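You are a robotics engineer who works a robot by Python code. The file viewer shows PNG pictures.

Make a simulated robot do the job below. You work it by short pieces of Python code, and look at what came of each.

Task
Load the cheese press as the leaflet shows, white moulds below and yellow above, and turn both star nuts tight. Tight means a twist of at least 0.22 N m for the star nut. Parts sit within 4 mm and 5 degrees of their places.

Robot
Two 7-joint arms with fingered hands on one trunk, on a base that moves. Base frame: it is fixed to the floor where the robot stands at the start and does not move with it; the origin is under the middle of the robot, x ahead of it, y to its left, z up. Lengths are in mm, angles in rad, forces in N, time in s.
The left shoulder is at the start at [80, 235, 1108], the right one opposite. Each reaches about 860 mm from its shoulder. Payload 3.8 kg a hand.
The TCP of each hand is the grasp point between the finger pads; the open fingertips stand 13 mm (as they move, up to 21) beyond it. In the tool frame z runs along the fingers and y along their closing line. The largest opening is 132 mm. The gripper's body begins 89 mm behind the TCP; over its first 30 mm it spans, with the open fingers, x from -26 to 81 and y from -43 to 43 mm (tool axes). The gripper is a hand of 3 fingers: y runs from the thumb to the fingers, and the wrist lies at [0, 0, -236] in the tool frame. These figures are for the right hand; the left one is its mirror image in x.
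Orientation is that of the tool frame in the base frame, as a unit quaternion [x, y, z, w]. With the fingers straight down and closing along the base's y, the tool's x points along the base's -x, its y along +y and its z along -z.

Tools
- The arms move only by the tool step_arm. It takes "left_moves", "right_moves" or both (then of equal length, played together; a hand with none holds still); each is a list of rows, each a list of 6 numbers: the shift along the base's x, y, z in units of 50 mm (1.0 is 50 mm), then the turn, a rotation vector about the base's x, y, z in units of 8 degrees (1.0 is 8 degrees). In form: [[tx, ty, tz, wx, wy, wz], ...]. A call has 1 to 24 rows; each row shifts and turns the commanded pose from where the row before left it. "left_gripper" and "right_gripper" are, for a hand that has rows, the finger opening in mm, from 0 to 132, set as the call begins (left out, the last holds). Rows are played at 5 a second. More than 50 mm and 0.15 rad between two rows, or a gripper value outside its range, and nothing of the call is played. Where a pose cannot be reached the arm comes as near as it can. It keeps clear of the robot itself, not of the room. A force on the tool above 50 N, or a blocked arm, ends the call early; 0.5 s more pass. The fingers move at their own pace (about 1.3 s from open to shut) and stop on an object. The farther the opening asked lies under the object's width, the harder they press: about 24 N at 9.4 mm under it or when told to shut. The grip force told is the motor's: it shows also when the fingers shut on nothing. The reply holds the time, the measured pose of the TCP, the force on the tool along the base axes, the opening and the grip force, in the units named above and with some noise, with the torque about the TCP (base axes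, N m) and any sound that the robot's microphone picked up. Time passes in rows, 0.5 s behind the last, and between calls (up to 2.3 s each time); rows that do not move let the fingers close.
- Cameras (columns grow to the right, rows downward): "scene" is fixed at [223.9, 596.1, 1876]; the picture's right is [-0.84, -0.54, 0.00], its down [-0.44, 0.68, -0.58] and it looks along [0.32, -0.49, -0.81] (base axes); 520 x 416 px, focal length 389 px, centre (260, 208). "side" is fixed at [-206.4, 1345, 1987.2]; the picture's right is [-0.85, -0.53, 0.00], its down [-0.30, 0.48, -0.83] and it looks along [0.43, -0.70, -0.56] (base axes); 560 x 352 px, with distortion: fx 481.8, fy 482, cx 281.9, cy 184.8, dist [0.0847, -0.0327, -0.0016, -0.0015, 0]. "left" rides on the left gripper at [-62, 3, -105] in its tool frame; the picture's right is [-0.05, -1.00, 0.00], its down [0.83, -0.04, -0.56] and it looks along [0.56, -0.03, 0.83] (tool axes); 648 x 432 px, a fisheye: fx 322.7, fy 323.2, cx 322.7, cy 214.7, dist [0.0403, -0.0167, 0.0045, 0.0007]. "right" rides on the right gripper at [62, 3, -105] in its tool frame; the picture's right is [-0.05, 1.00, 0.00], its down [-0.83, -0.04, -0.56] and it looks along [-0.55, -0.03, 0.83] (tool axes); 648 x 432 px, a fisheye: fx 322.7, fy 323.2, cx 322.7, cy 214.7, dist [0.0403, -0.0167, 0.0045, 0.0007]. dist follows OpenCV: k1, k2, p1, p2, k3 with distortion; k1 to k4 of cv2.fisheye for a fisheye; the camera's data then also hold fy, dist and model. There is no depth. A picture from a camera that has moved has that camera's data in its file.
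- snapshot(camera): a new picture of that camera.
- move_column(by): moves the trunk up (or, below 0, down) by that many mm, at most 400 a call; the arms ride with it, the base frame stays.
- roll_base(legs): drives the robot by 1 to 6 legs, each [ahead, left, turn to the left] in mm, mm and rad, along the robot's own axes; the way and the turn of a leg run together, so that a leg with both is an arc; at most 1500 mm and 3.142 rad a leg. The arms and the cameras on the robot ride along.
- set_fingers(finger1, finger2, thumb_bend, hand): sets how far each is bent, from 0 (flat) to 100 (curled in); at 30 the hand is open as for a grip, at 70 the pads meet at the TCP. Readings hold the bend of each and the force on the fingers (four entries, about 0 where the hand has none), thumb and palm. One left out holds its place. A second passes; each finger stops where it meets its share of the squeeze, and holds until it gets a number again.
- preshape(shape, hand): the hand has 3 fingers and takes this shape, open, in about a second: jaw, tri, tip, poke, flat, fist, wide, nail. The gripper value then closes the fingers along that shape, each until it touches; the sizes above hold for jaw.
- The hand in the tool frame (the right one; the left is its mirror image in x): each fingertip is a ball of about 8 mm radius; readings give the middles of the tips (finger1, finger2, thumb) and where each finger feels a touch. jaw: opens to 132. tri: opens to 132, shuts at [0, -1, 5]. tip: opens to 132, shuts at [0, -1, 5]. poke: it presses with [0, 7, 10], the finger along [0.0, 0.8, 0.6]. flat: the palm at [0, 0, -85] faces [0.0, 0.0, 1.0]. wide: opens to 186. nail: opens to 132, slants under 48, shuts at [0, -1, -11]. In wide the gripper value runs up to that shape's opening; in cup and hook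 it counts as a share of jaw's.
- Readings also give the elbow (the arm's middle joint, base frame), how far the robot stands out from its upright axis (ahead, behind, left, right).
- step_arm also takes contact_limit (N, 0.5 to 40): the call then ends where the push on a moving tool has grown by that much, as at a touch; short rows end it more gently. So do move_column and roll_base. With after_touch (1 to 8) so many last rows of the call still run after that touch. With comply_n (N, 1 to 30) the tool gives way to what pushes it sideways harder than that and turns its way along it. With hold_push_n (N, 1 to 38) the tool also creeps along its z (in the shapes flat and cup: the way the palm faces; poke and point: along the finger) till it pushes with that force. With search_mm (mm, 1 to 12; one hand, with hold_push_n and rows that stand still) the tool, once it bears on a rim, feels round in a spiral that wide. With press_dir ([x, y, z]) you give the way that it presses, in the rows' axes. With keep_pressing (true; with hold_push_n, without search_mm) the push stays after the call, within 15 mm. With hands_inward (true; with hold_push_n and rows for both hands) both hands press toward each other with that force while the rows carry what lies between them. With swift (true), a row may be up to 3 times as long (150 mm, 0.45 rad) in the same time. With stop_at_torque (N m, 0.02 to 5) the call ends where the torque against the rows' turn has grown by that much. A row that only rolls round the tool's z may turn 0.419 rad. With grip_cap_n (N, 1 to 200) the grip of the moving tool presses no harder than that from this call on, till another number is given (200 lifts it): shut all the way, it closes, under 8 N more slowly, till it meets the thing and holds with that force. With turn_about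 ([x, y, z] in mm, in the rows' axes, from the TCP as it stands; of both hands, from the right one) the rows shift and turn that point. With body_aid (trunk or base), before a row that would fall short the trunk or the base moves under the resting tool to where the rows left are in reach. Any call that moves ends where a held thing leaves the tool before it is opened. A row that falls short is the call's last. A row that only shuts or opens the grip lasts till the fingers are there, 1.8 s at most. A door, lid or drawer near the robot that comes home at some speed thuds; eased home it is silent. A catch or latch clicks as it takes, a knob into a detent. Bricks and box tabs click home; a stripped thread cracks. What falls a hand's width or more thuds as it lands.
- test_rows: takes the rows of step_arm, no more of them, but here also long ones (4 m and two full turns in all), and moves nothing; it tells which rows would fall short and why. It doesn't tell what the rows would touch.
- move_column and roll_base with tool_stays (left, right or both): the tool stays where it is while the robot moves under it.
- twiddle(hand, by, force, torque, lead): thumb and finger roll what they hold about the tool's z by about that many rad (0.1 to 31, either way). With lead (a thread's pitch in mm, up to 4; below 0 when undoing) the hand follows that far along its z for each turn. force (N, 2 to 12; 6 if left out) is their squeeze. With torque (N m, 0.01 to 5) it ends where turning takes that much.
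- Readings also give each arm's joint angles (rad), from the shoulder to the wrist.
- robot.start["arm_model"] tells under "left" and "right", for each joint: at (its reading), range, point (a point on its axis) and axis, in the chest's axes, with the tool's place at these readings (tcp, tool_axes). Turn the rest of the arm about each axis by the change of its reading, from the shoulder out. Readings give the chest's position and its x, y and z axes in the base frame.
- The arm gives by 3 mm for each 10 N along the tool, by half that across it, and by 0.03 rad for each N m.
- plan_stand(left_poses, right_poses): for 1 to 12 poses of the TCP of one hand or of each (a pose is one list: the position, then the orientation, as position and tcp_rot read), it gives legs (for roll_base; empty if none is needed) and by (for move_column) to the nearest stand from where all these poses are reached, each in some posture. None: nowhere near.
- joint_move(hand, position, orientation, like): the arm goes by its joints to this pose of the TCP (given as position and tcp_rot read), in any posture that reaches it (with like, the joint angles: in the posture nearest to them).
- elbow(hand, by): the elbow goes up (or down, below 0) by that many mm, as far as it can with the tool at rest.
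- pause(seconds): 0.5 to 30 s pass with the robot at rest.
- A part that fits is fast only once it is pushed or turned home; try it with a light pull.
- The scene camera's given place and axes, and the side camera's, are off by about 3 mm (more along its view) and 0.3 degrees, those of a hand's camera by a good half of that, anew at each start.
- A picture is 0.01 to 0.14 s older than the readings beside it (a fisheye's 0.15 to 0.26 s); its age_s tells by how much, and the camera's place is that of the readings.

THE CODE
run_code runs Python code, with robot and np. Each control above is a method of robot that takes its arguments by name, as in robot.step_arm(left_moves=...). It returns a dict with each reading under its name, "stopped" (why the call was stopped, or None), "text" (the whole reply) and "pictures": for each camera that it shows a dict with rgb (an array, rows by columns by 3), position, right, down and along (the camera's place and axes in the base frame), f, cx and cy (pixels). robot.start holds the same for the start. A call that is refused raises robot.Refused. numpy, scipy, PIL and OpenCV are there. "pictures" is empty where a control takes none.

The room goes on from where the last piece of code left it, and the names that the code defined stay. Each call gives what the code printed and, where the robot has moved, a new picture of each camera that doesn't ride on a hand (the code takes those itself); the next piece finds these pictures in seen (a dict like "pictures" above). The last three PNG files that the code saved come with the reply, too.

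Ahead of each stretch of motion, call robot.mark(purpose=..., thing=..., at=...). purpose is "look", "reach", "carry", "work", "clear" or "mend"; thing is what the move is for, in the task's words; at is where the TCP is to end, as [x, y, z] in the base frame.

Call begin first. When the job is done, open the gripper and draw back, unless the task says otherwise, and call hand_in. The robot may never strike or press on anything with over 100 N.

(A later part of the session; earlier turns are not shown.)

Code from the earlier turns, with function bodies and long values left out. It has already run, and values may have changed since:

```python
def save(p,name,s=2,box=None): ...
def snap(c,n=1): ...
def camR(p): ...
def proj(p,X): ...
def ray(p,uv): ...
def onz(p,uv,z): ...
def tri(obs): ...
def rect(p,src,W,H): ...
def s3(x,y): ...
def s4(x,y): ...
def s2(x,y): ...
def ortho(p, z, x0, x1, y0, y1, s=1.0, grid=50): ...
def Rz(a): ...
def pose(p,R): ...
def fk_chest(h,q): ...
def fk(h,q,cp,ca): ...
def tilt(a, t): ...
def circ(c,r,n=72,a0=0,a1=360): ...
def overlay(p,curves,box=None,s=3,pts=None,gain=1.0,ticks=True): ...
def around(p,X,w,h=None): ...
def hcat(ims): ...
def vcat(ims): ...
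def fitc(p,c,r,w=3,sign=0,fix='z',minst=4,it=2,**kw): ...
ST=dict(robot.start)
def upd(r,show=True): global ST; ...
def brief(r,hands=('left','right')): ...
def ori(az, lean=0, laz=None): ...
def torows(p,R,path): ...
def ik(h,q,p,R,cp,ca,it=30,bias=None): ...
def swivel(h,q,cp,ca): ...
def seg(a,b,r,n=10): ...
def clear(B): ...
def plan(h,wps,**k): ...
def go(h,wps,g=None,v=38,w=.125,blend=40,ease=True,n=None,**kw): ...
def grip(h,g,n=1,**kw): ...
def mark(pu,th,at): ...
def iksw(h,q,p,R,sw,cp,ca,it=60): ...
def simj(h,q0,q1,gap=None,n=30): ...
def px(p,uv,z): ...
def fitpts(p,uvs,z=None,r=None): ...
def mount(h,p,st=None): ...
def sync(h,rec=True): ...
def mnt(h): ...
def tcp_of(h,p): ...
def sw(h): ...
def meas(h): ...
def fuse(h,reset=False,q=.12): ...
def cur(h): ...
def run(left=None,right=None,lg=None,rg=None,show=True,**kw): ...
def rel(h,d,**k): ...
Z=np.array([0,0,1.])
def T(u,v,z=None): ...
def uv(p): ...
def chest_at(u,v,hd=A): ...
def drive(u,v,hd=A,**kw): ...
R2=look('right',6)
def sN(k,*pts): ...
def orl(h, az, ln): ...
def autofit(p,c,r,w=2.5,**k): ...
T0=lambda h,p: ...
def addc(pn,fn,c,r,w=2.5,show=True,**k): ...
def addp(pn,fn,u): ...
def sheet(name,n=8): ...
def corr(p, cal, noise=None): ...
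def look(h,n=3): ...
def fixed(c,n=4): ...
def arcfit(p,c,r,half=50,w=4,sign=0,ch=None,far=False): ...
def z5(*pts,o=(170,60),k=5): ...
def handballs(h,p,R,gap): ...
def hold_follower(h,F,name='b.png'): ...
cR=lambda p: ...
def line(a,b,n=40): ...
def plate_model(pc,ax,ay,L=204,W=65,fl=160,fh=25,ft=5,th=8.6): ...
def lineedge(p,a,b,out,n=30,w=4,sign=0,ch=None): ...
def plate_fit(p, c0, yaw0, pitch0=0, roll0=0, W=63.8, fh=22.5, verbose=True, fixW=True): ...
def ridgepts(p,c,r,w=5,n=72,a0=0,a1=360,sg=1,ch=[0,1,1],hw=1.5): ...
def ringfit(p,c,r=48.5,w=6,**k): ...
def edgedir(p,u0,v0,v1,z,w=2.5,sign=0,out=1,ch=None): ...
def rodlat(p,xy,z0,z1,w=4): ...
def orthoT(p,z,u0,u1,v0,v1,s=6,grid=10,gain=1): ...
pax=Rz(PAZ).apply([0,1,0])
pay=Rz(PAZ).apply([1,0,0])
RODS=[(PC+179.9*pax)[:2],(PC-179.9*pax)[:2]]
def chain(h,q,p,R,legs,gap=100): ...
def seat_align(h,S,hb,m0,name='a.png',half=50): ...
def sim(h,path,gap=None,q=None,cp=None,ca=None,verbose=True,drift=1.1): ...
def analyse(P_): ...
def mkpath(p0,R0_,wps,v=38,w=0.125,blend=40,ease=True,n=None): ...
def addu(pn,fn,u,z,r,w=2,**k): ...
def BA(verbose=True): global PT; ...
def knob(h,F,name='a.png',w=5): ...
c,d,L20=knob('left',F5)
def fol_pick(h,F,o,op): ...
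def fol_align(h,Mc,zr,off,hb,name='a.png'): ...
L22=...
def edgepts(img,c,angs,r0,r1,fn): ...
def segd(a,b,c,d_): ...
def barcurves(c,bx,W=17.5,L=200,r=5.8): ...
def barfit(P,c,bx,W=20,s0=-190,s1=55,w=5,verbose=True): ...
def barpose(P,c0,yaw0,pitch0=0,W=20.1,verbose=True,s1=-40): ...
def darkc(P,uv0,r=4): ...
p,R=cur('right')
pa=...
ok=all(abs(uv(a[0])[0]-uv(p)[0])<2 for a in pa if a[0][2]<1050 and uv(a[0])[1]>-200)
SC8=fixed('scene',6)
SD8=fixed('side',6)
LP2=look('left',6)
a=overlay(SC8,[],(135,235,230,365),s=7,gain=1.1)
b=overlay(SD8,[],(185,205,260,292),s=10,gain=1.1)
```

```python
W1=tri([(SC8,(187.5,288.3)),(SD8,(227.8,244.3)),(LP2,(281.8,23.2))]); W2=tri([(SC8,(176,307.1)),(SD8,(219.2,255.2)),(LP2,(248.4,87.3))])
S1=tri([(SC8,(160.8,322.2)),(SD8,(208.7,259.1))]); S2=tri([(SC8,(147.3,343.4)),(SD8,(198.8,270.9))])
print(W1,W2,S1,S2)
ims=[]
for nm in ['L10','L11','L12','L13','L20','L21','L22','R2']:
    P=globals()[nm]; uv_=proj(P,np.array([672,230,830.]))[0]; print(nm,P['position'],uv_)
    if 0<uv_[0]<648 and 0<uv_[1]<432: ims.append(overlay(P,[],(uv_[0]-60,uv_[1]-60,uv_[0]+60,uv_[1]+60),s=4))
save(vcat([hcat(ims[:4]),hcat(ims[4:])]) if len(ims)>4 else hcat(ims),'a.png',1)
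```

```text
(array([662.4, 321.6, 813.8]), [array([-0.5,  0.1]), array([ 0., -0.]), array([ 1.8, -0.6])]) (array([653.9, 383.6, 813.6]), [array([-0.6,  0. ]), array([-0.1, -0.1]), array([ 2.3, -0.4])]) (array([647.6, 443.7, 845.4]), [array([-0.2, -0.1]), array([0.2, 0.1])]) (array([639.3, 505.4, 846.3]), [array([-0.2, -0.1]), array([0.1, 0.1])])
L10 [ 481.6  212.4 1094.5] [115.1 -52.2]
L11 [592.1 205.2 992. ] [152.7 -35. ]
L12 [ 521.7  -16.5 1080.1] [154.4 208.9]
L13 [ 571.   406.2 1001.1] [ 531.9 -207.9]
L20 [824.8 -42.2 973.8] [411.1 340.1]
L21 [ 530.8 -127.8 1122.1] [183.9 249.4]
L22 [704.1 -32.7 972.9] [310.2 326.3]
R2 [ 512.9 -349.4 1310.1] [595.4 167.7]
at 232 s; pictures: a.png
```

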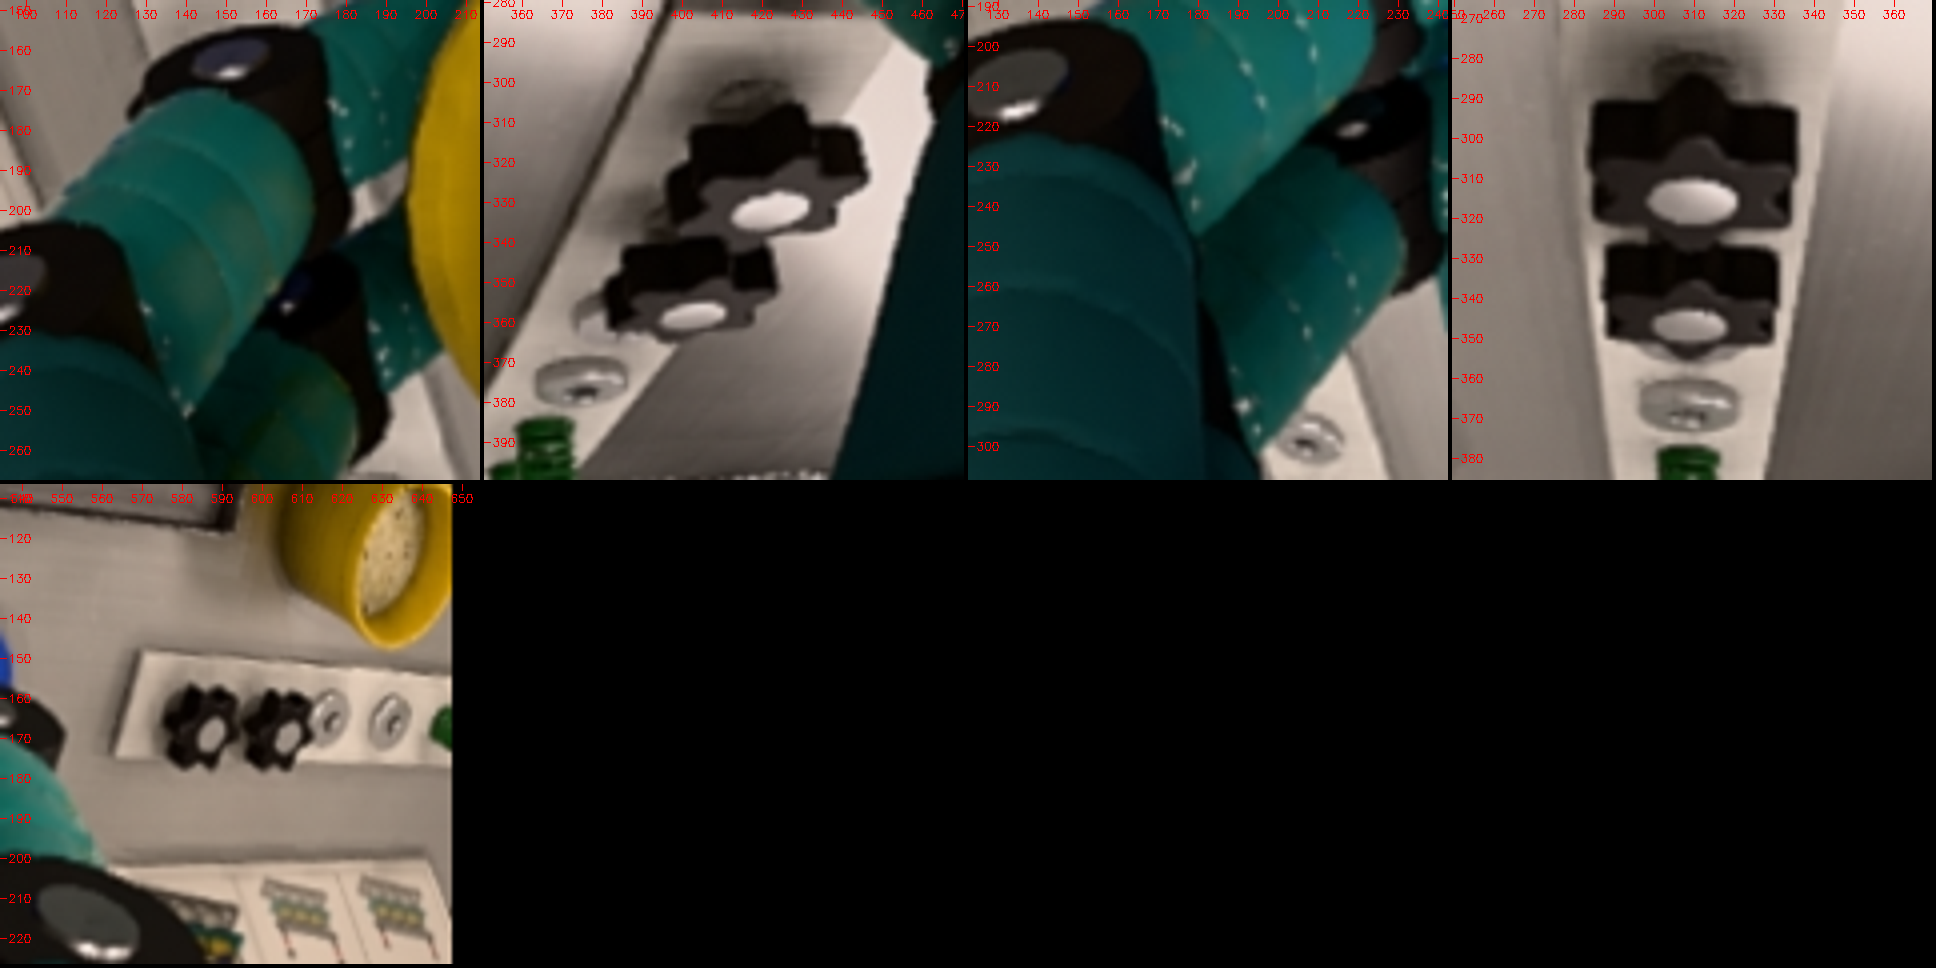

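```python
N1=tri([(L20,(422,331.5)),(L22,(309.7,316)),(R2,(587.5,169.3)),(SD8,(243.5,219.6))]); N2=tri([(L20,(403,358.3)),(L22,(309,347)),(R2,(606.5,170.2)),(SD8,(235.7,229))])
print(N1,N2)
W1,W2,S1,S2,N1,N2=[x[0] for x in (W1,W2,S1,S2,N1,N2)]
print([np.round(uv(x),1) for x in (N1,N2,W1,W2,S1,S2)])
mark('reach','green spring',np.r_[S2[:2],838])
r=drive(183,-125,tool_stays='right')
LP3=look('left',4); save(LP3['rgb'],'a.png',1)
print(sw('left'),sw('right'),uv(cur('left')[0]),uv(cur('right')[0]))
```

```text
(array([677.2, 198.6, 837.6]), [array([-0.4,  0.7]), array([-0.8,  0. ]), array([-0.1,  0.3]), array([0.4, 0.2])]) (array([669.5, 259.4, 837.8]), [array([-0.4,  0.3]), array([-0.7,  0.4]), array([-0.1,  0.1]), array([0.4, 0.2])])
[array([696.4, 114.6]), array([696.1, 175.9]), array([696.6, 238.5]), array([695.8, 301. ]), array([696.9, 361.5]), array([696.1, 423.8])]
t 236.1 stopped: None
  left [601.2, 478.1, 987.2] z [-0.08, 0.112, -0.99] yaz 34.3 F [-0.2, -0.2, -0.1] M [0.04, -0.02, 0.0] gap 37.6 g 0.0 elb [322.3, 437.3, 1221.0] q [2.26, 1.71, -1.86, 1.48, -1.36, 1.62, -2.49]
  right [670.1, -545.0, 1050.6] z [0.004, 0.004, -1.0] yaz 4.8 F [-0.1, -0.2, 0.8] M [-0.02, -0.01, -0.03] gap 55.0 g 0.1 elb [388.0, -624.4, 1215.5] q [2.17, 1.92, -1.51, 1.67, 1.87, -1.78, 0.28]
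base [ 181.2 -124.5] 6.990085100596043 [227.6, -97.3, 1107.9] [542.0, 280.0, 589.0, 606.0]
(np.float64(104.86369712848915), np.float64(498.3688192012237)) (np.float64(91.0757625461055), np.float64(460.6371366946977)) [655.4 401.4] [ 599.3 -622.7]
at 236 s; pictures: scene, side, a.png
```

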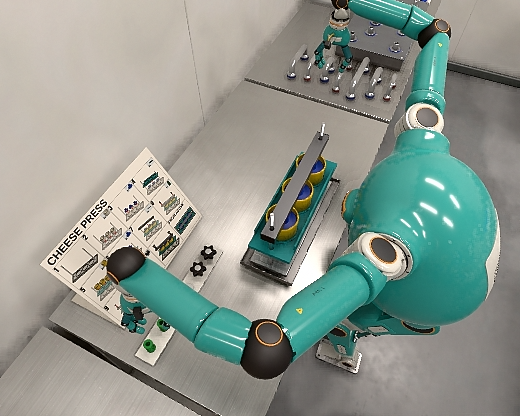

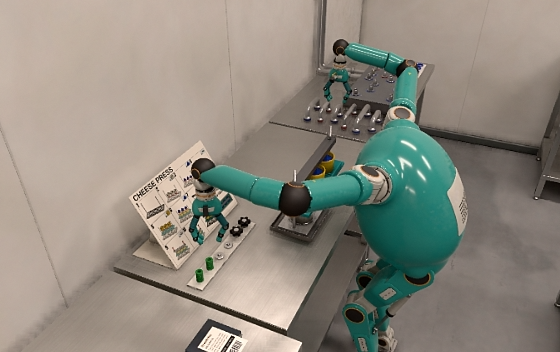

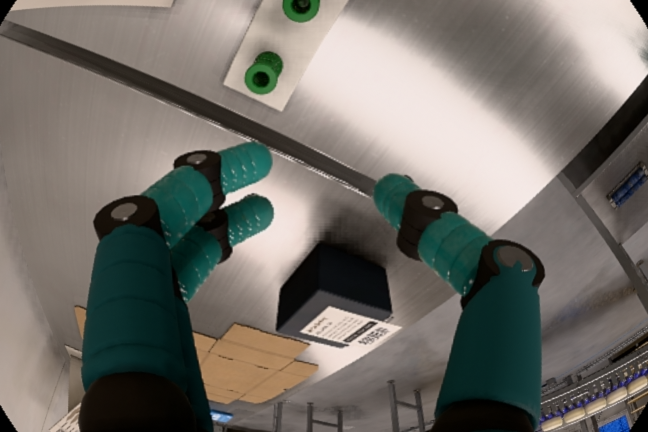

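```python
GR=[-1,2,-1]
for S in (S2,S1):
    c1,r1,E1,e1=fitc(LP3,np.r_[S[:2],846],6.3,w=4,sign=1,ch=[0,1,0],it=3); 
    c2,r2,E2,e2=fitc(LP3,c1,12,w=3,it=3,a0=30,a1=210)
    print(c1,r1,e1,c2,r2,e2)
c1,r1,E1,e1=fitc(LP3,np.r_[S2[:2],846],6.3,w=4,sign=1,ch=[0,1,0],it=3)
save(overlay(LP3,[circ(c1,r1),circ(c1,12),circ(c1-40*Z,12)],(225,0,335,110),s=9,gain=1.4),'a.png',1)
cp=np.array(ST['chest position']); ca=np.array(ST['chest axes'])
q=np.array(ST['left_joint angles'])
for az in (10,25,40):
  for azr in (-40,-20,7):
    o=ori(az); orr=ori(azr)
    p,R=cur('left')
    pa=mkpath(p,R,[(np.r_[S2[:2],890],o),(np.r_[S2[:2],838],o)],blend=1)
    q1=sim('left',pa,gap=45,verbose=(azr==-40))
    pa=mkpath(pa[-1][0],o,[(np.r_[S2[:2],900],o),(T(620,150,1140),None),(np.r_[RODS[1],1140],orr),(np.r_[RODS[1],1056],orr)],blend=30)
    q2=sim('left',pa,gap=25,q=q1)
```

```text
[638.9 506.9 846. ] 6.407395230500721 0.1493066233951903 [639.2 506.7 846. ] 12.617798534532746 0.08291170640605205
[646.8 444.2 846. ] 6.512301367442549 0.13761162478630684 [646.8 444.4 846. ] 12.529915153708695 0.07033274781259014
left rows 7 err 16.9 hand {'rodL': 303, 'rodR': 632, 'leaf': 64} arm {'rodL': 199, 'rodR': 427, 'leaf': 198} elbow [ 330.  455. 1091.] swivel 91 reach 502-535 q [1.02, 1.5, -0.63, 1.27, -1.59, 1.51, -3.0]
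left rows 27 err 14.5 hand {'rodL': 66, 'rodR': 6, 'leaf': 80} arm {'rodL': 91, 'rodR': 160, 'leaf': 206} elbow [ 533.   65. 1251.] swivel 102 reach 424-533 q [2.41, 0.27, -1.2, 1.44, -1.19, 1.67, -2.22]
left rows 27 err 14.5 hand {'rodL': 66, 'rodR': 6, 'leaf': 80} arm {'rodL': 94, 'rodR': 161, 'leaf': 206} elbow [ 531.   66. 1256.] swivel 104 reach 424-533 q [2.42, 0.28, -1.22, 1.44, -1.17, 1.65, -1.87]
left rows 27 err 14.5 hand {'rodL': 68, 'rodR': 6, 'leaf': 80} arm {'rodL': 98, 'rodR': 161, 'leaf': 206} elbow [ 529.   66. 1261.] swivel 106 reach 424-533 q [2.44, 0.28, -1.24, 1.44, -1.15, 1.64, -1.41]
left rows 6 err 0.0 hand {'rodL': 307, 'rodR': 635, 'leaf': 63} arm {'rodL': 195, 'rodR': 427, 'leaf': 185} elbow [ 362.  440. 1164.] swivel 117 reach 503-538 q [1.75, 1.57, -1.7, 1.25, -1.23, 1.23, -2.84]
left rows 27 err 0.0 hand {'rodL': 66, 'rodR': 6, 'leaf': 81} arm {'rodL': 99, 'rodR': 161, 'leaf': 196} elbow [ 528.   66. 1263.] swivel 106 reach 424-537 q [2.44, 0.28, -1.25, 1.44, -1.14, 1.63, -2.23]
left rows 27 err 0.0 hand {'rodL': 67, 'rodR': 6, 'leaf': 81} arm {'rodL': 102, 'rodR': 161, 'leaf': 196} elbow [ 526.   66. 1266.] swivel 107 reach 424-537 q [2.46, 0.29, -1.27, 1.44, -1.13, 1.62, -1.89]
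left rows 27 err 0.0 hand {'rodL': 69, 'rodR': 6, 'leaf': 81} arm {'rodL': 105, 'rodR': 162, 'leaf': 196} elbow [ 524.   67. 1271.] swivel 109 reach 423-537 q [2.48, 0.29, -1.29, 1.44, -1.1, 1.6, -1.43]
left rows 6 err 0.0 hand {'rodL': 309, 'rodR': 637, 'leaf': 65} arm {'rodL': 195, 'rodR': 427, 'leaf': 185} elbow [ 362.  440. 1165.] swivel 117 reach 504-538 q [1.75, 1.57, -1.71, 1.25, -1.23, 1.23, -2.58]
left rows 27 err 0.0 hand {'rodL': 66, 'rodR': 6, 'leaf': 81} arm {'rodL': 99, 'rodR': 161, 'leaf': 196} elbow [ 528.   66. 1263.] swivel 106 reach 424-537 q [2.44, 0.28, -1.25, 1.44, -1.14, 1.63, -2.23]
left rows 27 err 0.0 hand {'rodL': 67, 'rodR': 6, 'leaf': 81} arm {'rodL': 100, 'rodR': 161, 'leaf': 196} elbow [ 527.   66. 1264.] swivel 107 reach 424-537 q [2.45, 0.29, -1.26, 1.44, -1.13, 1.62, -1.89]
left rows 27 err 0.0 hand {'rodL': 70, 'rodR': 6, 'leaf': 81} arm {'rodL': 104, 'rodR': 162, 'leaf': 196} elbow [ 525.   66. 1269.] swivel 108 reach 423-537 q [2.47, 0.29, -1.28, 1.44, -1.12, 1.61, -1.42]
at 236 s; pictures: a.png
```

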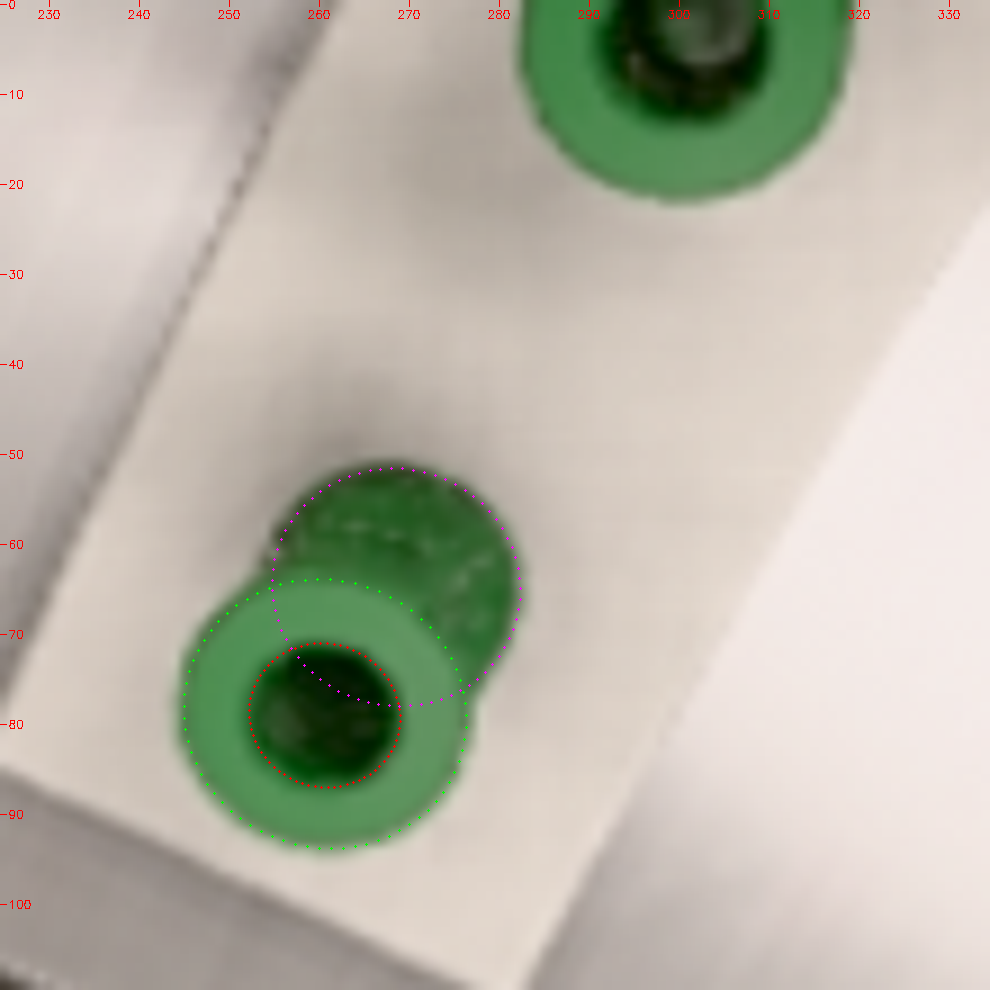

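```python
S2=np.array([639.1,506.8,846]); S1=np.array([646.8,444.3,846])
oS=ori(30)
def spr_pick(S,o,via=[]):
    tg=np.r_[S[:2],838]-2*o.apply([0,1,0])
    go('left',via+[(tg+45*Z,o),(tg,o)],g=46,v=30,blend=20,ease='soft',show=False)
    grip('left',0,n=3,grip_cap_n=12); fuse('left')
    P_=look('left',3); p,R=cur('left')
    c1,r1,E1,e1=fitc(P_,np.r_[S[:2],846],6.4,w=8,sign=1,ch=[0,1,0],it=3)
    print('top',c1,r1,e1,'TCP',p,'off',R.inv().apply(c1-p))
    return P_,c1
LS1,cS=spr_pick(S2,oS)
save(overlay(LS1,[circ(cS,6.4),circ(cS,12.5),circ(cS-40*Z,12.5)],(240,100,400,260),s=6,gain=1.4),'a.png',1)
```

```text
t 240.0 stopped: None
  left [637.3, 506.2, 837.7] z [0.0, 0.0, -1.0] yaz 29.8 F [0.0, 0.9, -0.2] M [0.03, -0.01, 0.0] gap 15.6 g 8.6 elb [361.5, 436.0, 1173.0] q [1.96, 1.59, -1.96, 1.28, -1.16, 1.18, -2.77]
  >> left_mean force: [0.12, -0.13, -0.02]
  >> left_touch: [[-6.9, 13.2, 5.1], [7.4, 12.4, 5.7], [0.3, -8.1, 4.1]]
  >> right_mean force: [0.03, 0.01, -0.07]
  >> left joints allow a turn about the tool's z of: [0.175, -5.76]
top [639.4 510.6 846. ] 6.92767825166343 0.202151392201515 TCP [637.4 506.5 837.5] off [ 2.6  3.7 -8.5]
at 240 s; pictures: scene, side, a.png
```

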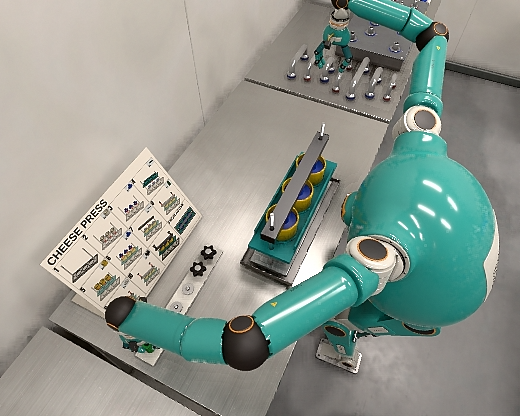

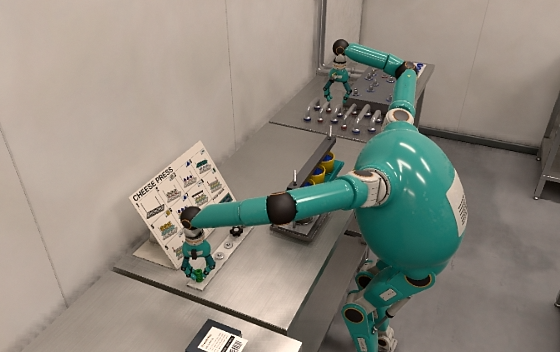

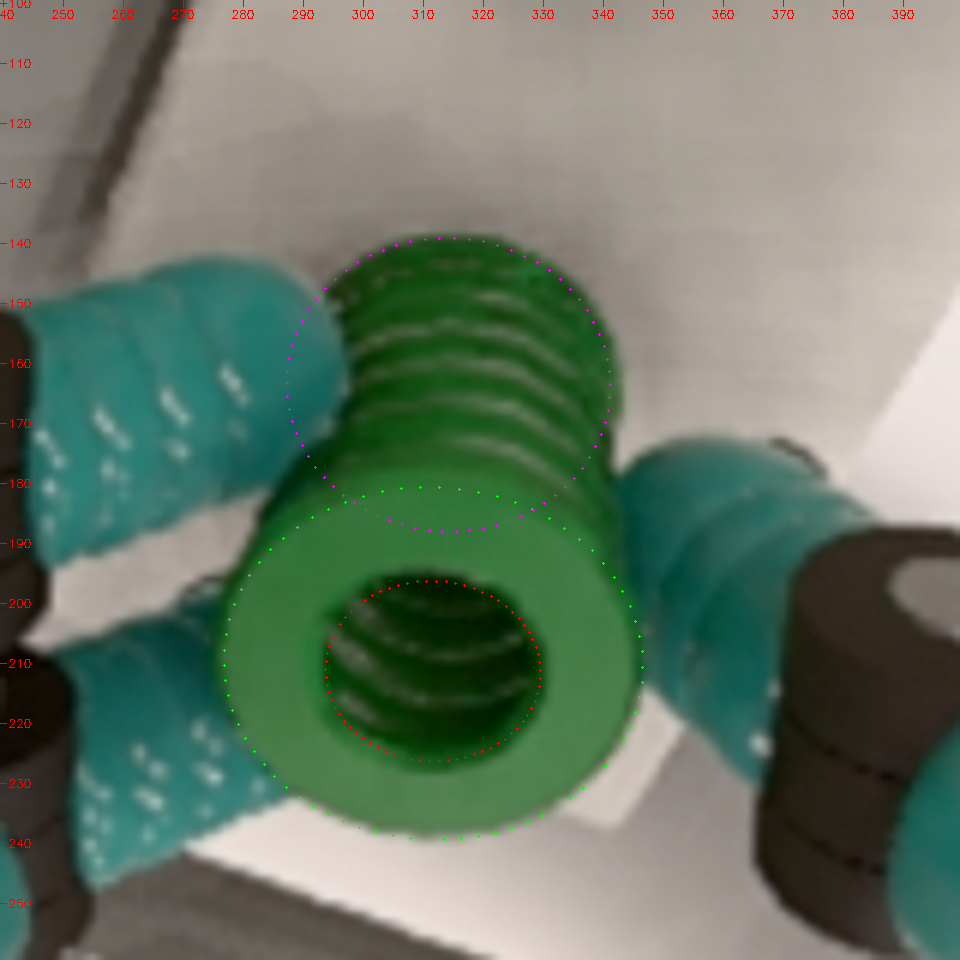

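```python
print(ST['left_fingertips'],ST['left_touch'])
def sprfit(P_,p,R,zt0=-9,show=True):
    c=p+R.apply([1,2.5,zt0])
    c1,r1,E1,e1=fitc(P_,c,6.5,w=8,sign=1,ch=[0,1,0],it=3)
    c2,r2,E2,e2=fitc(P_,c1,12.6,w=4,sign=-1,ch=[-1,1,0],it=2,a0=np.degrees(np.arctan2(*R.apply([1,0,0])[1::-1]))-100,a1=np.degrees(np.arctan2(*R.apply([1,0,0])[1::-1]))+100)
    b,Eb,eb=arcfit(P_,c1-40*Z,12.5,half=70,w=6,sign=-1,ch=[-1,1,0])
    print('inner',R.inv().apply(c1-p),round(r1,2),'outer',R.inv().apply(c2-p),round(r2,2),round(e2,2),'foot',R.inv().apply(b-p),round(eb,2))
    return c1,c2,r2,b,np.vstack([E1,E2,Eb])
p,R=cur('left'); c1,c2,r2,b,E=sprfit(LS1,p,R,-8.5)
print(R.inv().apply(LS1['position']-p))
save(overlay(LS1,[circ(c1,6.9),circ(c2,r2),circ(b,12.5)],(240,100,400,260),s=6,gain=1.4,pts=E),'a.png',1)
```

```text
[[-11.9, 17.5, 5.1], [11.8, 16.3, 4.9], [-0.4, -15.5, 3.8]] [[-6.9, 13.2, 5.1], [7.4, 12.4, 5.7], [0.3, -8.1, 4.1]]
inner [ 2.5  3.6 -8.5] 6.87 outer [ 2.2  3.9 -8.5] 12.63 0.07 foot [ 2.4  3.2 31.5] 0.05
[ -60.7    3.1 -104.9]
at 240 s; pictures: a.png
```

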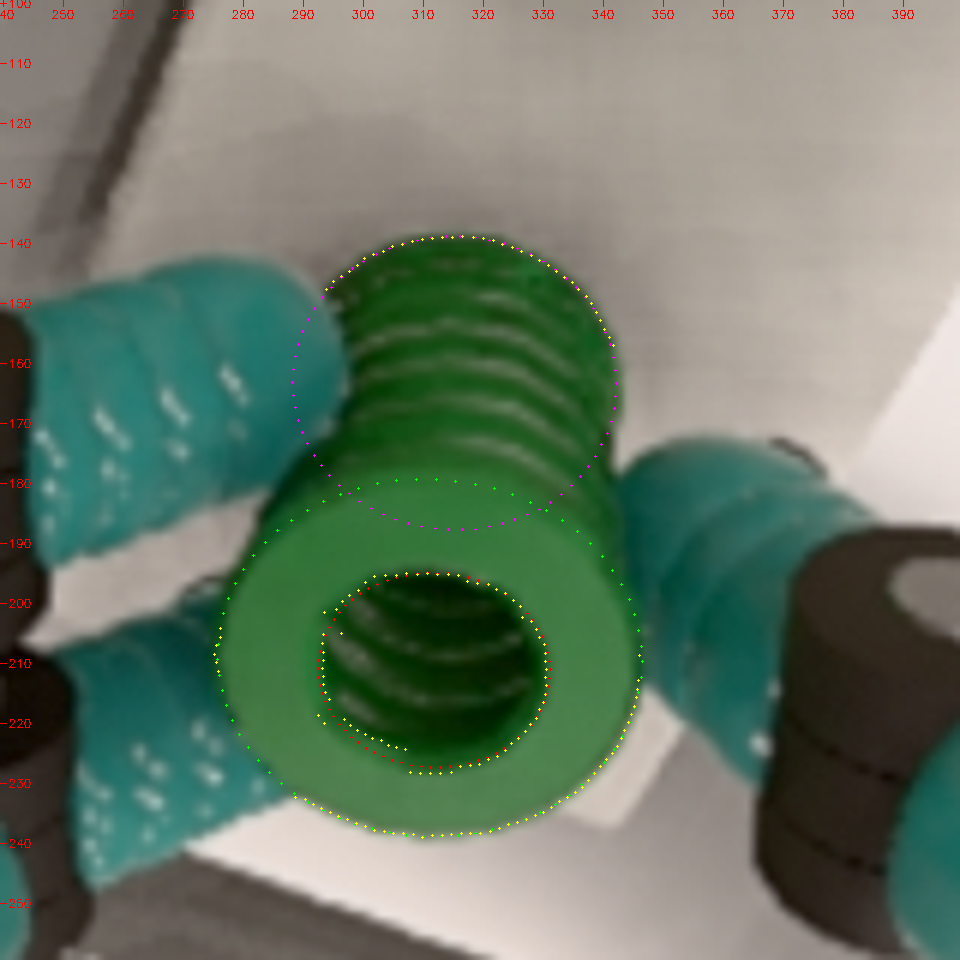

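```python
RT=1087.5
p,R=cur('left')
offS=np.array([1.0,3.5,31.5])
RRr=np.r_[RODS[1][:2],0]; RRl=np.r_[RODS[0][:2],0]
def hover(rod,o,off,gap=11,short=18):
    return rod+(RT+gap)*Z-o.apply(off)+short*o.apply([1,0,0])
mark('carry','green spring onto right rod',RRr+1056*Z)
hv=hover(RRr,oS,offS)
pa=plan('left',[(p+60*Z,R),(T(660,250,1040),None),(T(620,0,1145),None),(hv+np.array([8,40,10]),None),(hv,oS)],v=44,blend=50,ease='soft'); print(len(pa))
print(np.round([a[0]-p for a in pa[:4]],1))
sim('left',pa,gap=25)
```

```text
24
[[  0.    0.   23.1]
 [ -0.6  -8.   61.2]
 [ -2.6 -36.6  89.3]
 [ -5.  -69.3 115.5]]
left rows 24 err 0.0 hand {'rodL': 84, 'rodR': 27, 'leaf': 83} arm {'rodL': 135, 'rodR': 235, 'leaf': 198} elbow [ 493.   74. 1316.] swivel 116 reach 435-534 q [2.67, 0.36, -1.31, 1.35, -0.92, 1.68, -1.1]
at 240 s; pictures: none, as the robot has not moved
```

```python
run(left=pa)
def rodtop(P_,rod,zt=None,w=6):
    zt=RT if zt is None else zt
    d=np.r_[(rod-P_['position'])[:2],0]; az=np.degrees(np.arctan2(d[1],d[0]))
    c,r,E,e=fitc(P_,np.r_[rod[:2],zt],4.2,w=w,it=3,minst=2)
    return c,r,E,e
LS2=look('left',5); p,R=cur('left')
c1,c2,r2,b,E=sprfit(LS2,p,R,-8.5)
save(overlay(LS2,[circ(c2,r2),circ(b,12.5),circ(RRr+RT*Z,4),circ(RRr+(RT-1)*Z,5),circ(RRr+1024*Z,6.2)],(250,40,390,250),s=5,gain=1.3),'a.png',1)
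save(LS2['rgb'],'b.png',1)
```

```text
t 245.1 stopped: None
  left [532.3, -218.0, 1129.4] z [0.003, -0.002, -1.0] yaz 30.5 F [-0.4, -0.4, -0.8] M [0.01, 0.03, 0.02] gap 14.5 g 11.6 elb [477.1, 73.7, 1335.5] q [2.74, 0.38, -1.42, 1.36, -0.83, 1.61, -1.15]
  >> left_touch: [[-7.4, 13.8, 5.0], [6.7, 12.3, 3.2], [0.1, -7.6, 4.1]]
  >> left joints allow a turn about the tool's z of: [1.92, -4.363]
  est left [ 532.9 -218.1 1129.5] swivel 124 reach 520
inner [ 2.5  4.3 -8.5] 7.04 outer [ 1.8  4.5 -8.5] 13.1 0.09 foot [ 1.7  3.8 31.5] 0.1
at 245 s; pictures: scene, side, a.png, b.png
```

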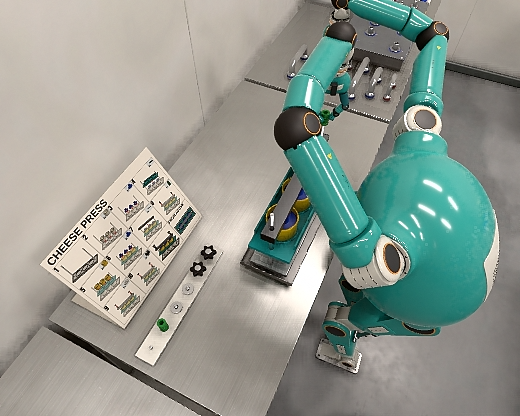

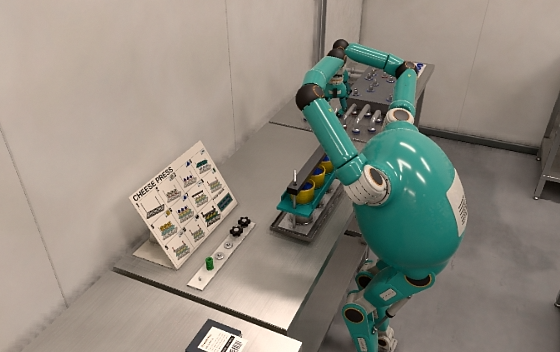

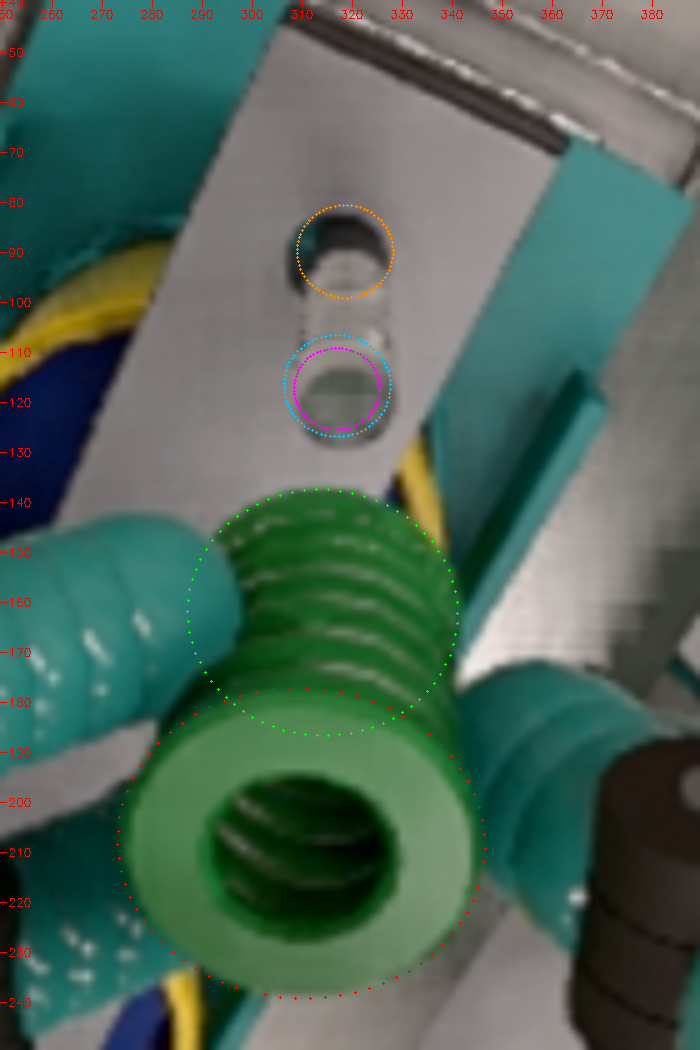

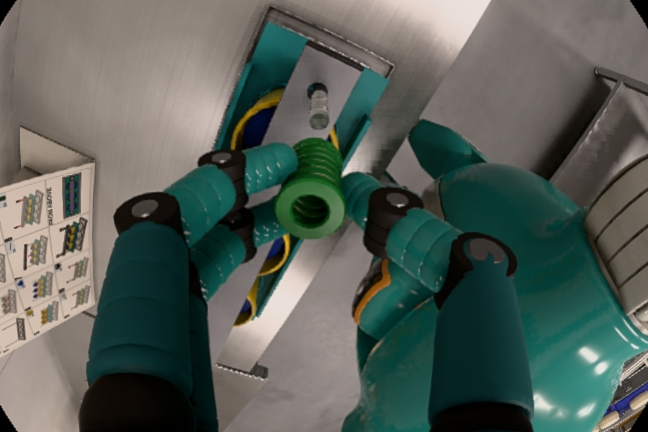

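```python
c0_=np.ravel(onz(LS2,(318.7,120.7),RT))
cR,rR,E,e=fitc(LS2,c0_,4.0,w=2,it=2,minst=1.5); print(c0_,cR,rR,e)
cR2,E2,e2=arcfit(LS2,cR-1*Z,5.0,half=100,w=2,far=True); print(cR2,e2)
print('corr',(cR-b)[:2], R.inv().apply((cR-b)*[1,1,0]))
save(overlay(LS2,[circ(cR,rR),circ(cR2,5),circ(np.r_[cR[:2],1024],5)],(295,75,345,150),s=14,gain=1.0,pts=E),'a.png',1)
```

```text
[ 542.9 -230.2 1087.5] [ 542.8 -229.8 1087.5] 4.228623362208112 0.11880211866234092
[ 543.2 -230.3 1086.5] 0.05673328950685441
corr [  7.4 -15.1] [-16.8  -1.2   0. ]
at 245 s; pictures: a.png
```

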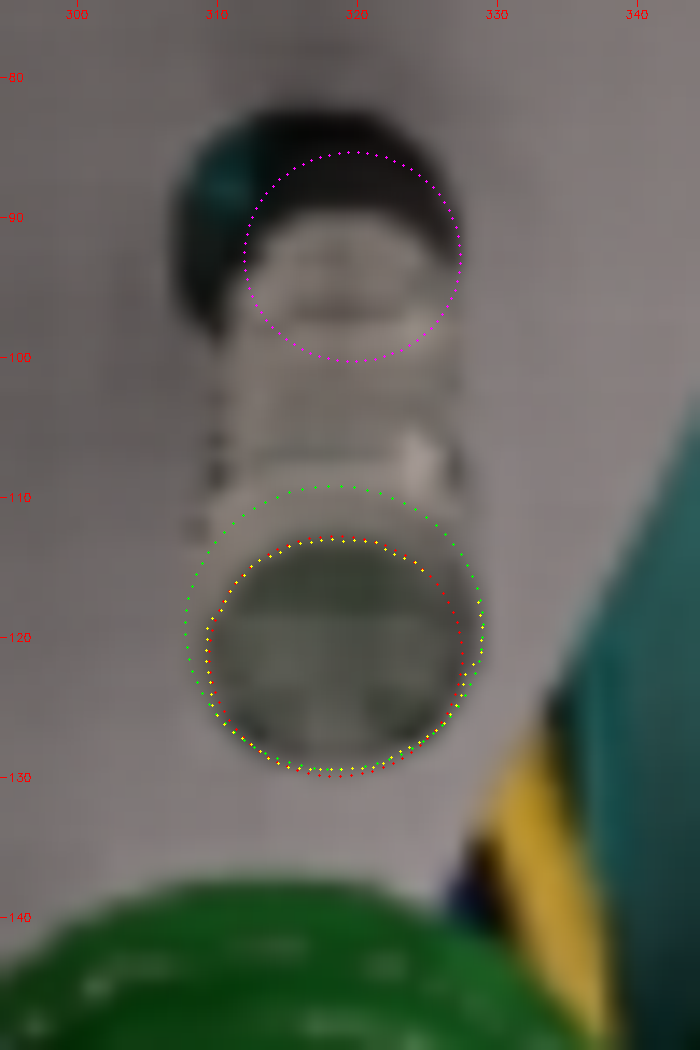

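```python
dS=np.r_[(np.array([543.0,-230.0])-b[:2]),0]
p,R=cur('left')
go('left',[(p+dS-5*Z,R)],v=10,ease='soft',show=False)
p,R=cur('left')
r=go('left',[(p-12*Z,R)],v=4,ease=False,contact_limit=2.5)
if not r['stopped']:
    p,R=cur('left'); r=go('left',[(np.r_[p[:2],1048],R)],v=8,ease=False,contact_limit=3.5)
LS3=look('left',3); save(overlay(LS3,[],(240,90,400,260),s=5),'a.png',1)
```

```text
t 247.6 stopped: None
  left [540.8, -234.4, 1114.6] z [0.003, -0.002, -1.0] yaz 30.3 F [-0.2, 0.2, -0.9] M [-0.02, 0.03, -0.02] gap 14.9 g 12.3 elb [482.6, 56.6, 1324.5] q [2.72, 0.32, -1.43, 1.31, -0.86, 1.59, -1.16]
  >> left_touch: [[-8.0, 14.1, 4.4], [8.2, 11.0, 3.6], [0.3, -8.4, 3.9]]
  >> left joints allow a turn about the tool's z of: [1.92, -4.363]
  est left [ 540.3 -234.1 1112.7] swivel 123 reach 528
t 251.0 stopped: stopped in row 9 (left hand): the force on the tool changed by as much as was asked; the commanded pose now lies on the row's line, as far along as the tool got
  left [540.6, -232.9, 1051.6] z [0.004, -0.005, -1.0] yaz 30.4 F [0.3, 0.2, 1.6] M [-0.01, -0.02, 0.0] gap 14.0 g 9.0 elb [496.1, 61.5, 1305.8] q [2.64, 0.32, -1.48, 1.45, -0.92, 1.45, -1.1]
  >> left_touch: [[-8.0, 14.1, 5.1], [6.9, 11.5, 5.4], [-0.1, -8.1, 3.8]]
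  >> left joints allow a turn about the tool's z of: [2.094, -4.363]
  >> stopped in row 9 (left hand): the force on the tool changed by as much as was asked; the commanded pose now lies on the row's line, as far along as the tool got
  est left [ 540.2 -232.7 1051.6] swivel 123 reach 504
at 251 s; pictures: scene, side, a.png
```

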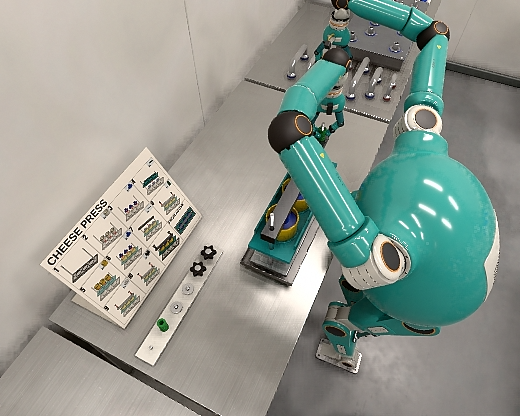

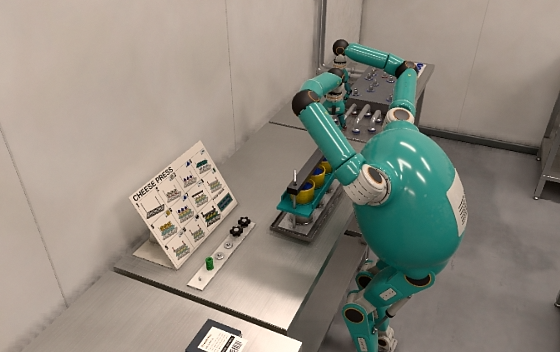

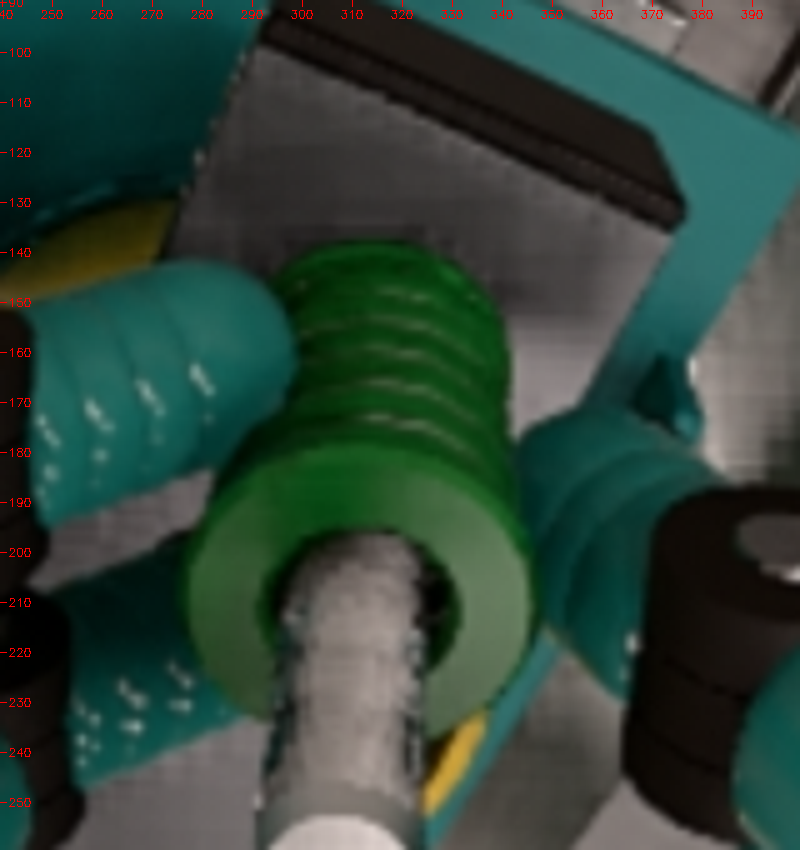

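```python
p,R=cur('left')
cb=np.array([521.9,-52.3,1024.])
for P_ in (LS2,LS3):
    for s_ in (1,-1):
        E=lineedge(P_,cb-203*pax+s_*20*pay,cb-(185 if P_ is LS3 else 150)*pax+s_*20*pay,s_*pay,n=14,w=9)
        X=onz(P_,E,1024); print(s_,np.round((X-cb)@pay,1))
c1,c2,r2,b,E=sprfit(LS3,p,R,-8.5)
save(overlay(LS3,barcurves(cb,pax,W=20,L=205)[:4]+[circ(np.r_[543,-230,RT],4.2)],(240,70,400,310),s=4,gain=1.3),'a.png',1)
```

```text
1 [20.2 20.2 20.1 20.4 20.5 20.3 20.3 20.3 20.5 20.  20.1 20.5 20.4 20.7]
-1 [-19.  -19.  -18.8 -18.9 -18.9 -19.1 -19.3 -19.3 -19.3 -19.4 -19.5 -14.6 -19.2 -13.9]
1 [20.8 20.5 21.4 21.5 20.5 20.3 21.5 20.5 21.6 21.2 20.5 21.4 20.5 20.2]
-1 [-18.3 -18.7 -18.7 -18.7 -18.8 -18.8 -18.7 -18.7 -18.7 -18.9 -18.9 -18.9 -19.  -18.9]
inner [ 2.6  3.7 -8.5] 7.16 outer [ 1.8  3.7 -8.5] 13.29 0.16 foot [ 1.8  3.8 31.5] 0.07
at 251 s; pictures: a.png
```

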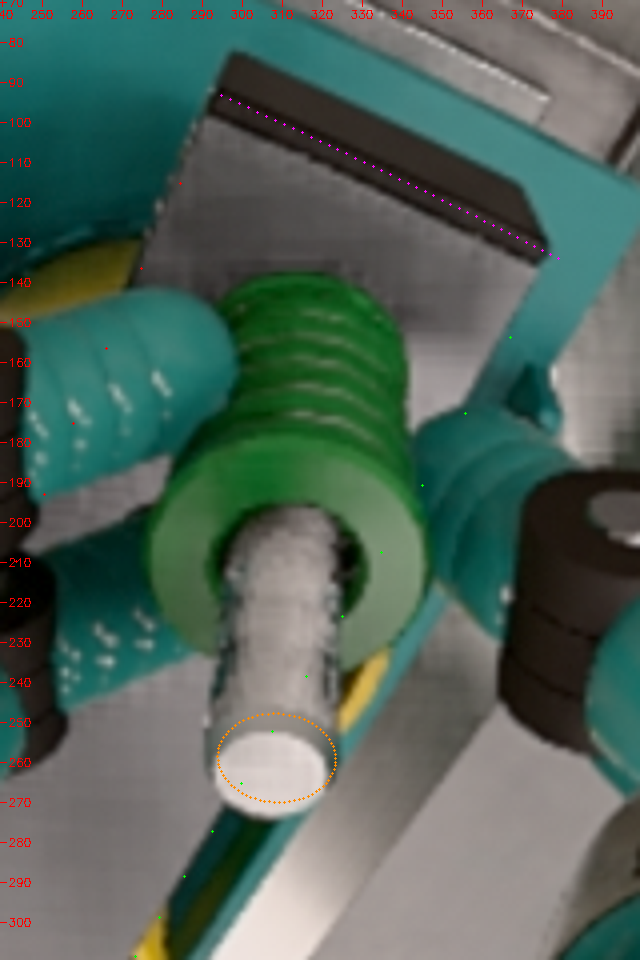

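```python
mark('clear','green spring on right rod',np.r_[p[:2],1125])
grip('left',46); fuse('left')
p,R=cur('left')
tg=np.r_[S1[:2],838]-2.5*oS.apply([0,1,0])
pa=plan('left',[(p+75*Z,R),(T(610,-60,1130),None),(T(670,250,1010),None),(tg+60*Z,oS),(tg,oS)],v=46,blend=40,ease='soft'); print(len(pa))
print(np.round([a[0]-p for a in pa[:5]],1)); print(np.round([a[0]-tg for a in pa[-7:]],1))
sim('left',pa,gap=46)
```

```text
t 252.3 stopped: None
  left [540.6, -233.0, 1051.1] z [0.003, -0.002, -1.0] yaz 30.3 F [0.3, -1.0, 0.0] M [-0.02, -0.03, -0.01] gap 46.4 g 0.0 elb [500.2, 61.7, 1305.9] q [2.64, 0.32, -1.48, 1.45, -0.92, 1.45, -1.1]
  >> left_mean force: [0.0, 0.22, 0.51]
  >> right_mean force: [0.21, -0.06, 0.15]
  >> left joints allow a turn about the tool's z of: [2.094, -4.363]
23
[[  0.    0.   24.8]
 [  2.    6.8  63. ]
 [ 11.3  38.5  75.5]
 [ 23.9  81.8  76.2]
 [ 36.6 125.2  76.8]]
[[ -5.2 -58.8 118.2]
 [ -2.4 -26.8  86.5]
 [ -0.3  -3.   51.3]
 [  0.    0.   21. ]
 [  0.    0.    5.2]
 [  0.    0.    0.7]
 [  0.    0.    0. ]]
left rows 23 err 0.0 hand {'rodL': 66, 'rodR': 14, 'leaf': 64} arm {'rodL': 134, 'rodR': 183, 'leaf': 187} elbow [ 355.  445. 1149.] swivel 109 reach 423-522 q [1.63, 1.6, -1.44, 1.47, -1.37, 1.3, -2.51]
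at 252 s; pictures: scene, side
```

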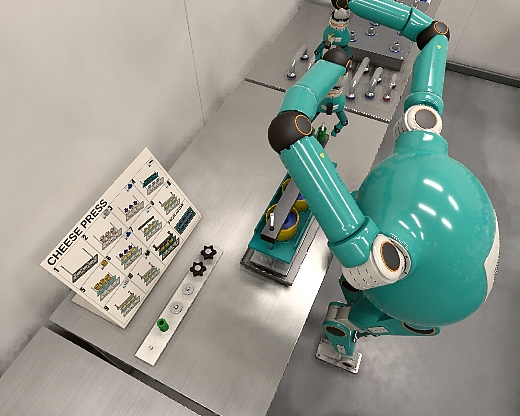

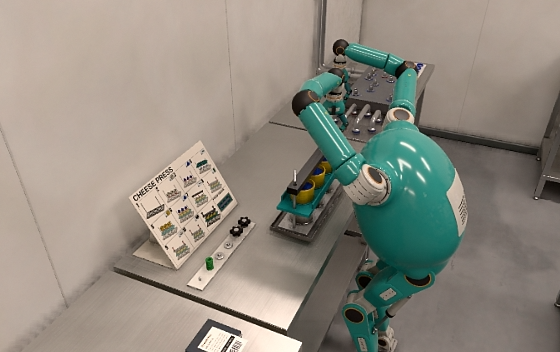

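```python
mark('reach','second green spring',tg)
run(left=pa)
grip('left',0,n=3,grip_cap_n=12); fuse('left')
LS4=look('left',3); p,R=cur('left')
c1,c2,r2,b,E=sprfit(LS4,p,R,-8.5)
save(overlay(LS4,[circ(c2,r2),circ(b,12.5)],(200,0,440,260),s=3,gain=1.3),'a.png',1)
```

```text
t 257.1 stopped: None
  left [644.3, 441.5, 837.9] z [-0.002, 0.001, -1.0] yaz 29.8 F [0.8, 0.3, 0.7] M [-0.01, -0.01, 0.0] gap 46.9 g 0.0 elb [363.2, 440.2, 1167.3] q [1.83, 1.59, -1.7, 1.47, -1.31, 1.23, -2.52]
  >> left joints allow a turn about the tool's z of: [0.349, -5.585]
  est left [644.7 442.5 837.9] swivel 114 reach 499
t 259.2 stopped: None
  left [644.0, 441.4, 837.9] z [-0.002, 0.001, -1.0] yaz 29.8 F [-0.4, 0.0, 0.5] M [-0.01, 0.02, 0.01] gap 16.4 g 8.5 elb [359.5, 436.9, 1165.6] q [1.83, 1.59, -1.7, 1.48, -1.31, 1.23, -2.52]
  >> left_mean force: [0.07, 0.19, 0.08]
  >> left_touch: [[-6.8, 8.7, 4.2], [7.0, 11.2, 5.2], [-0.8, -10.8, 3.4]]
  >> right_mean force: [0.07, -0.1, 0.05]
  >> left joints allow a turn about the tool's z of: [0.349, -5.585]
inner [ 4.1  0.7 -8.5] 6.93 outer [ 3.3  0.9 -8.5] 12.62 0.06 foot [ 3.7  0.9 31.5] 0.05
at 259 s; pictures: scene, side, a.png
```

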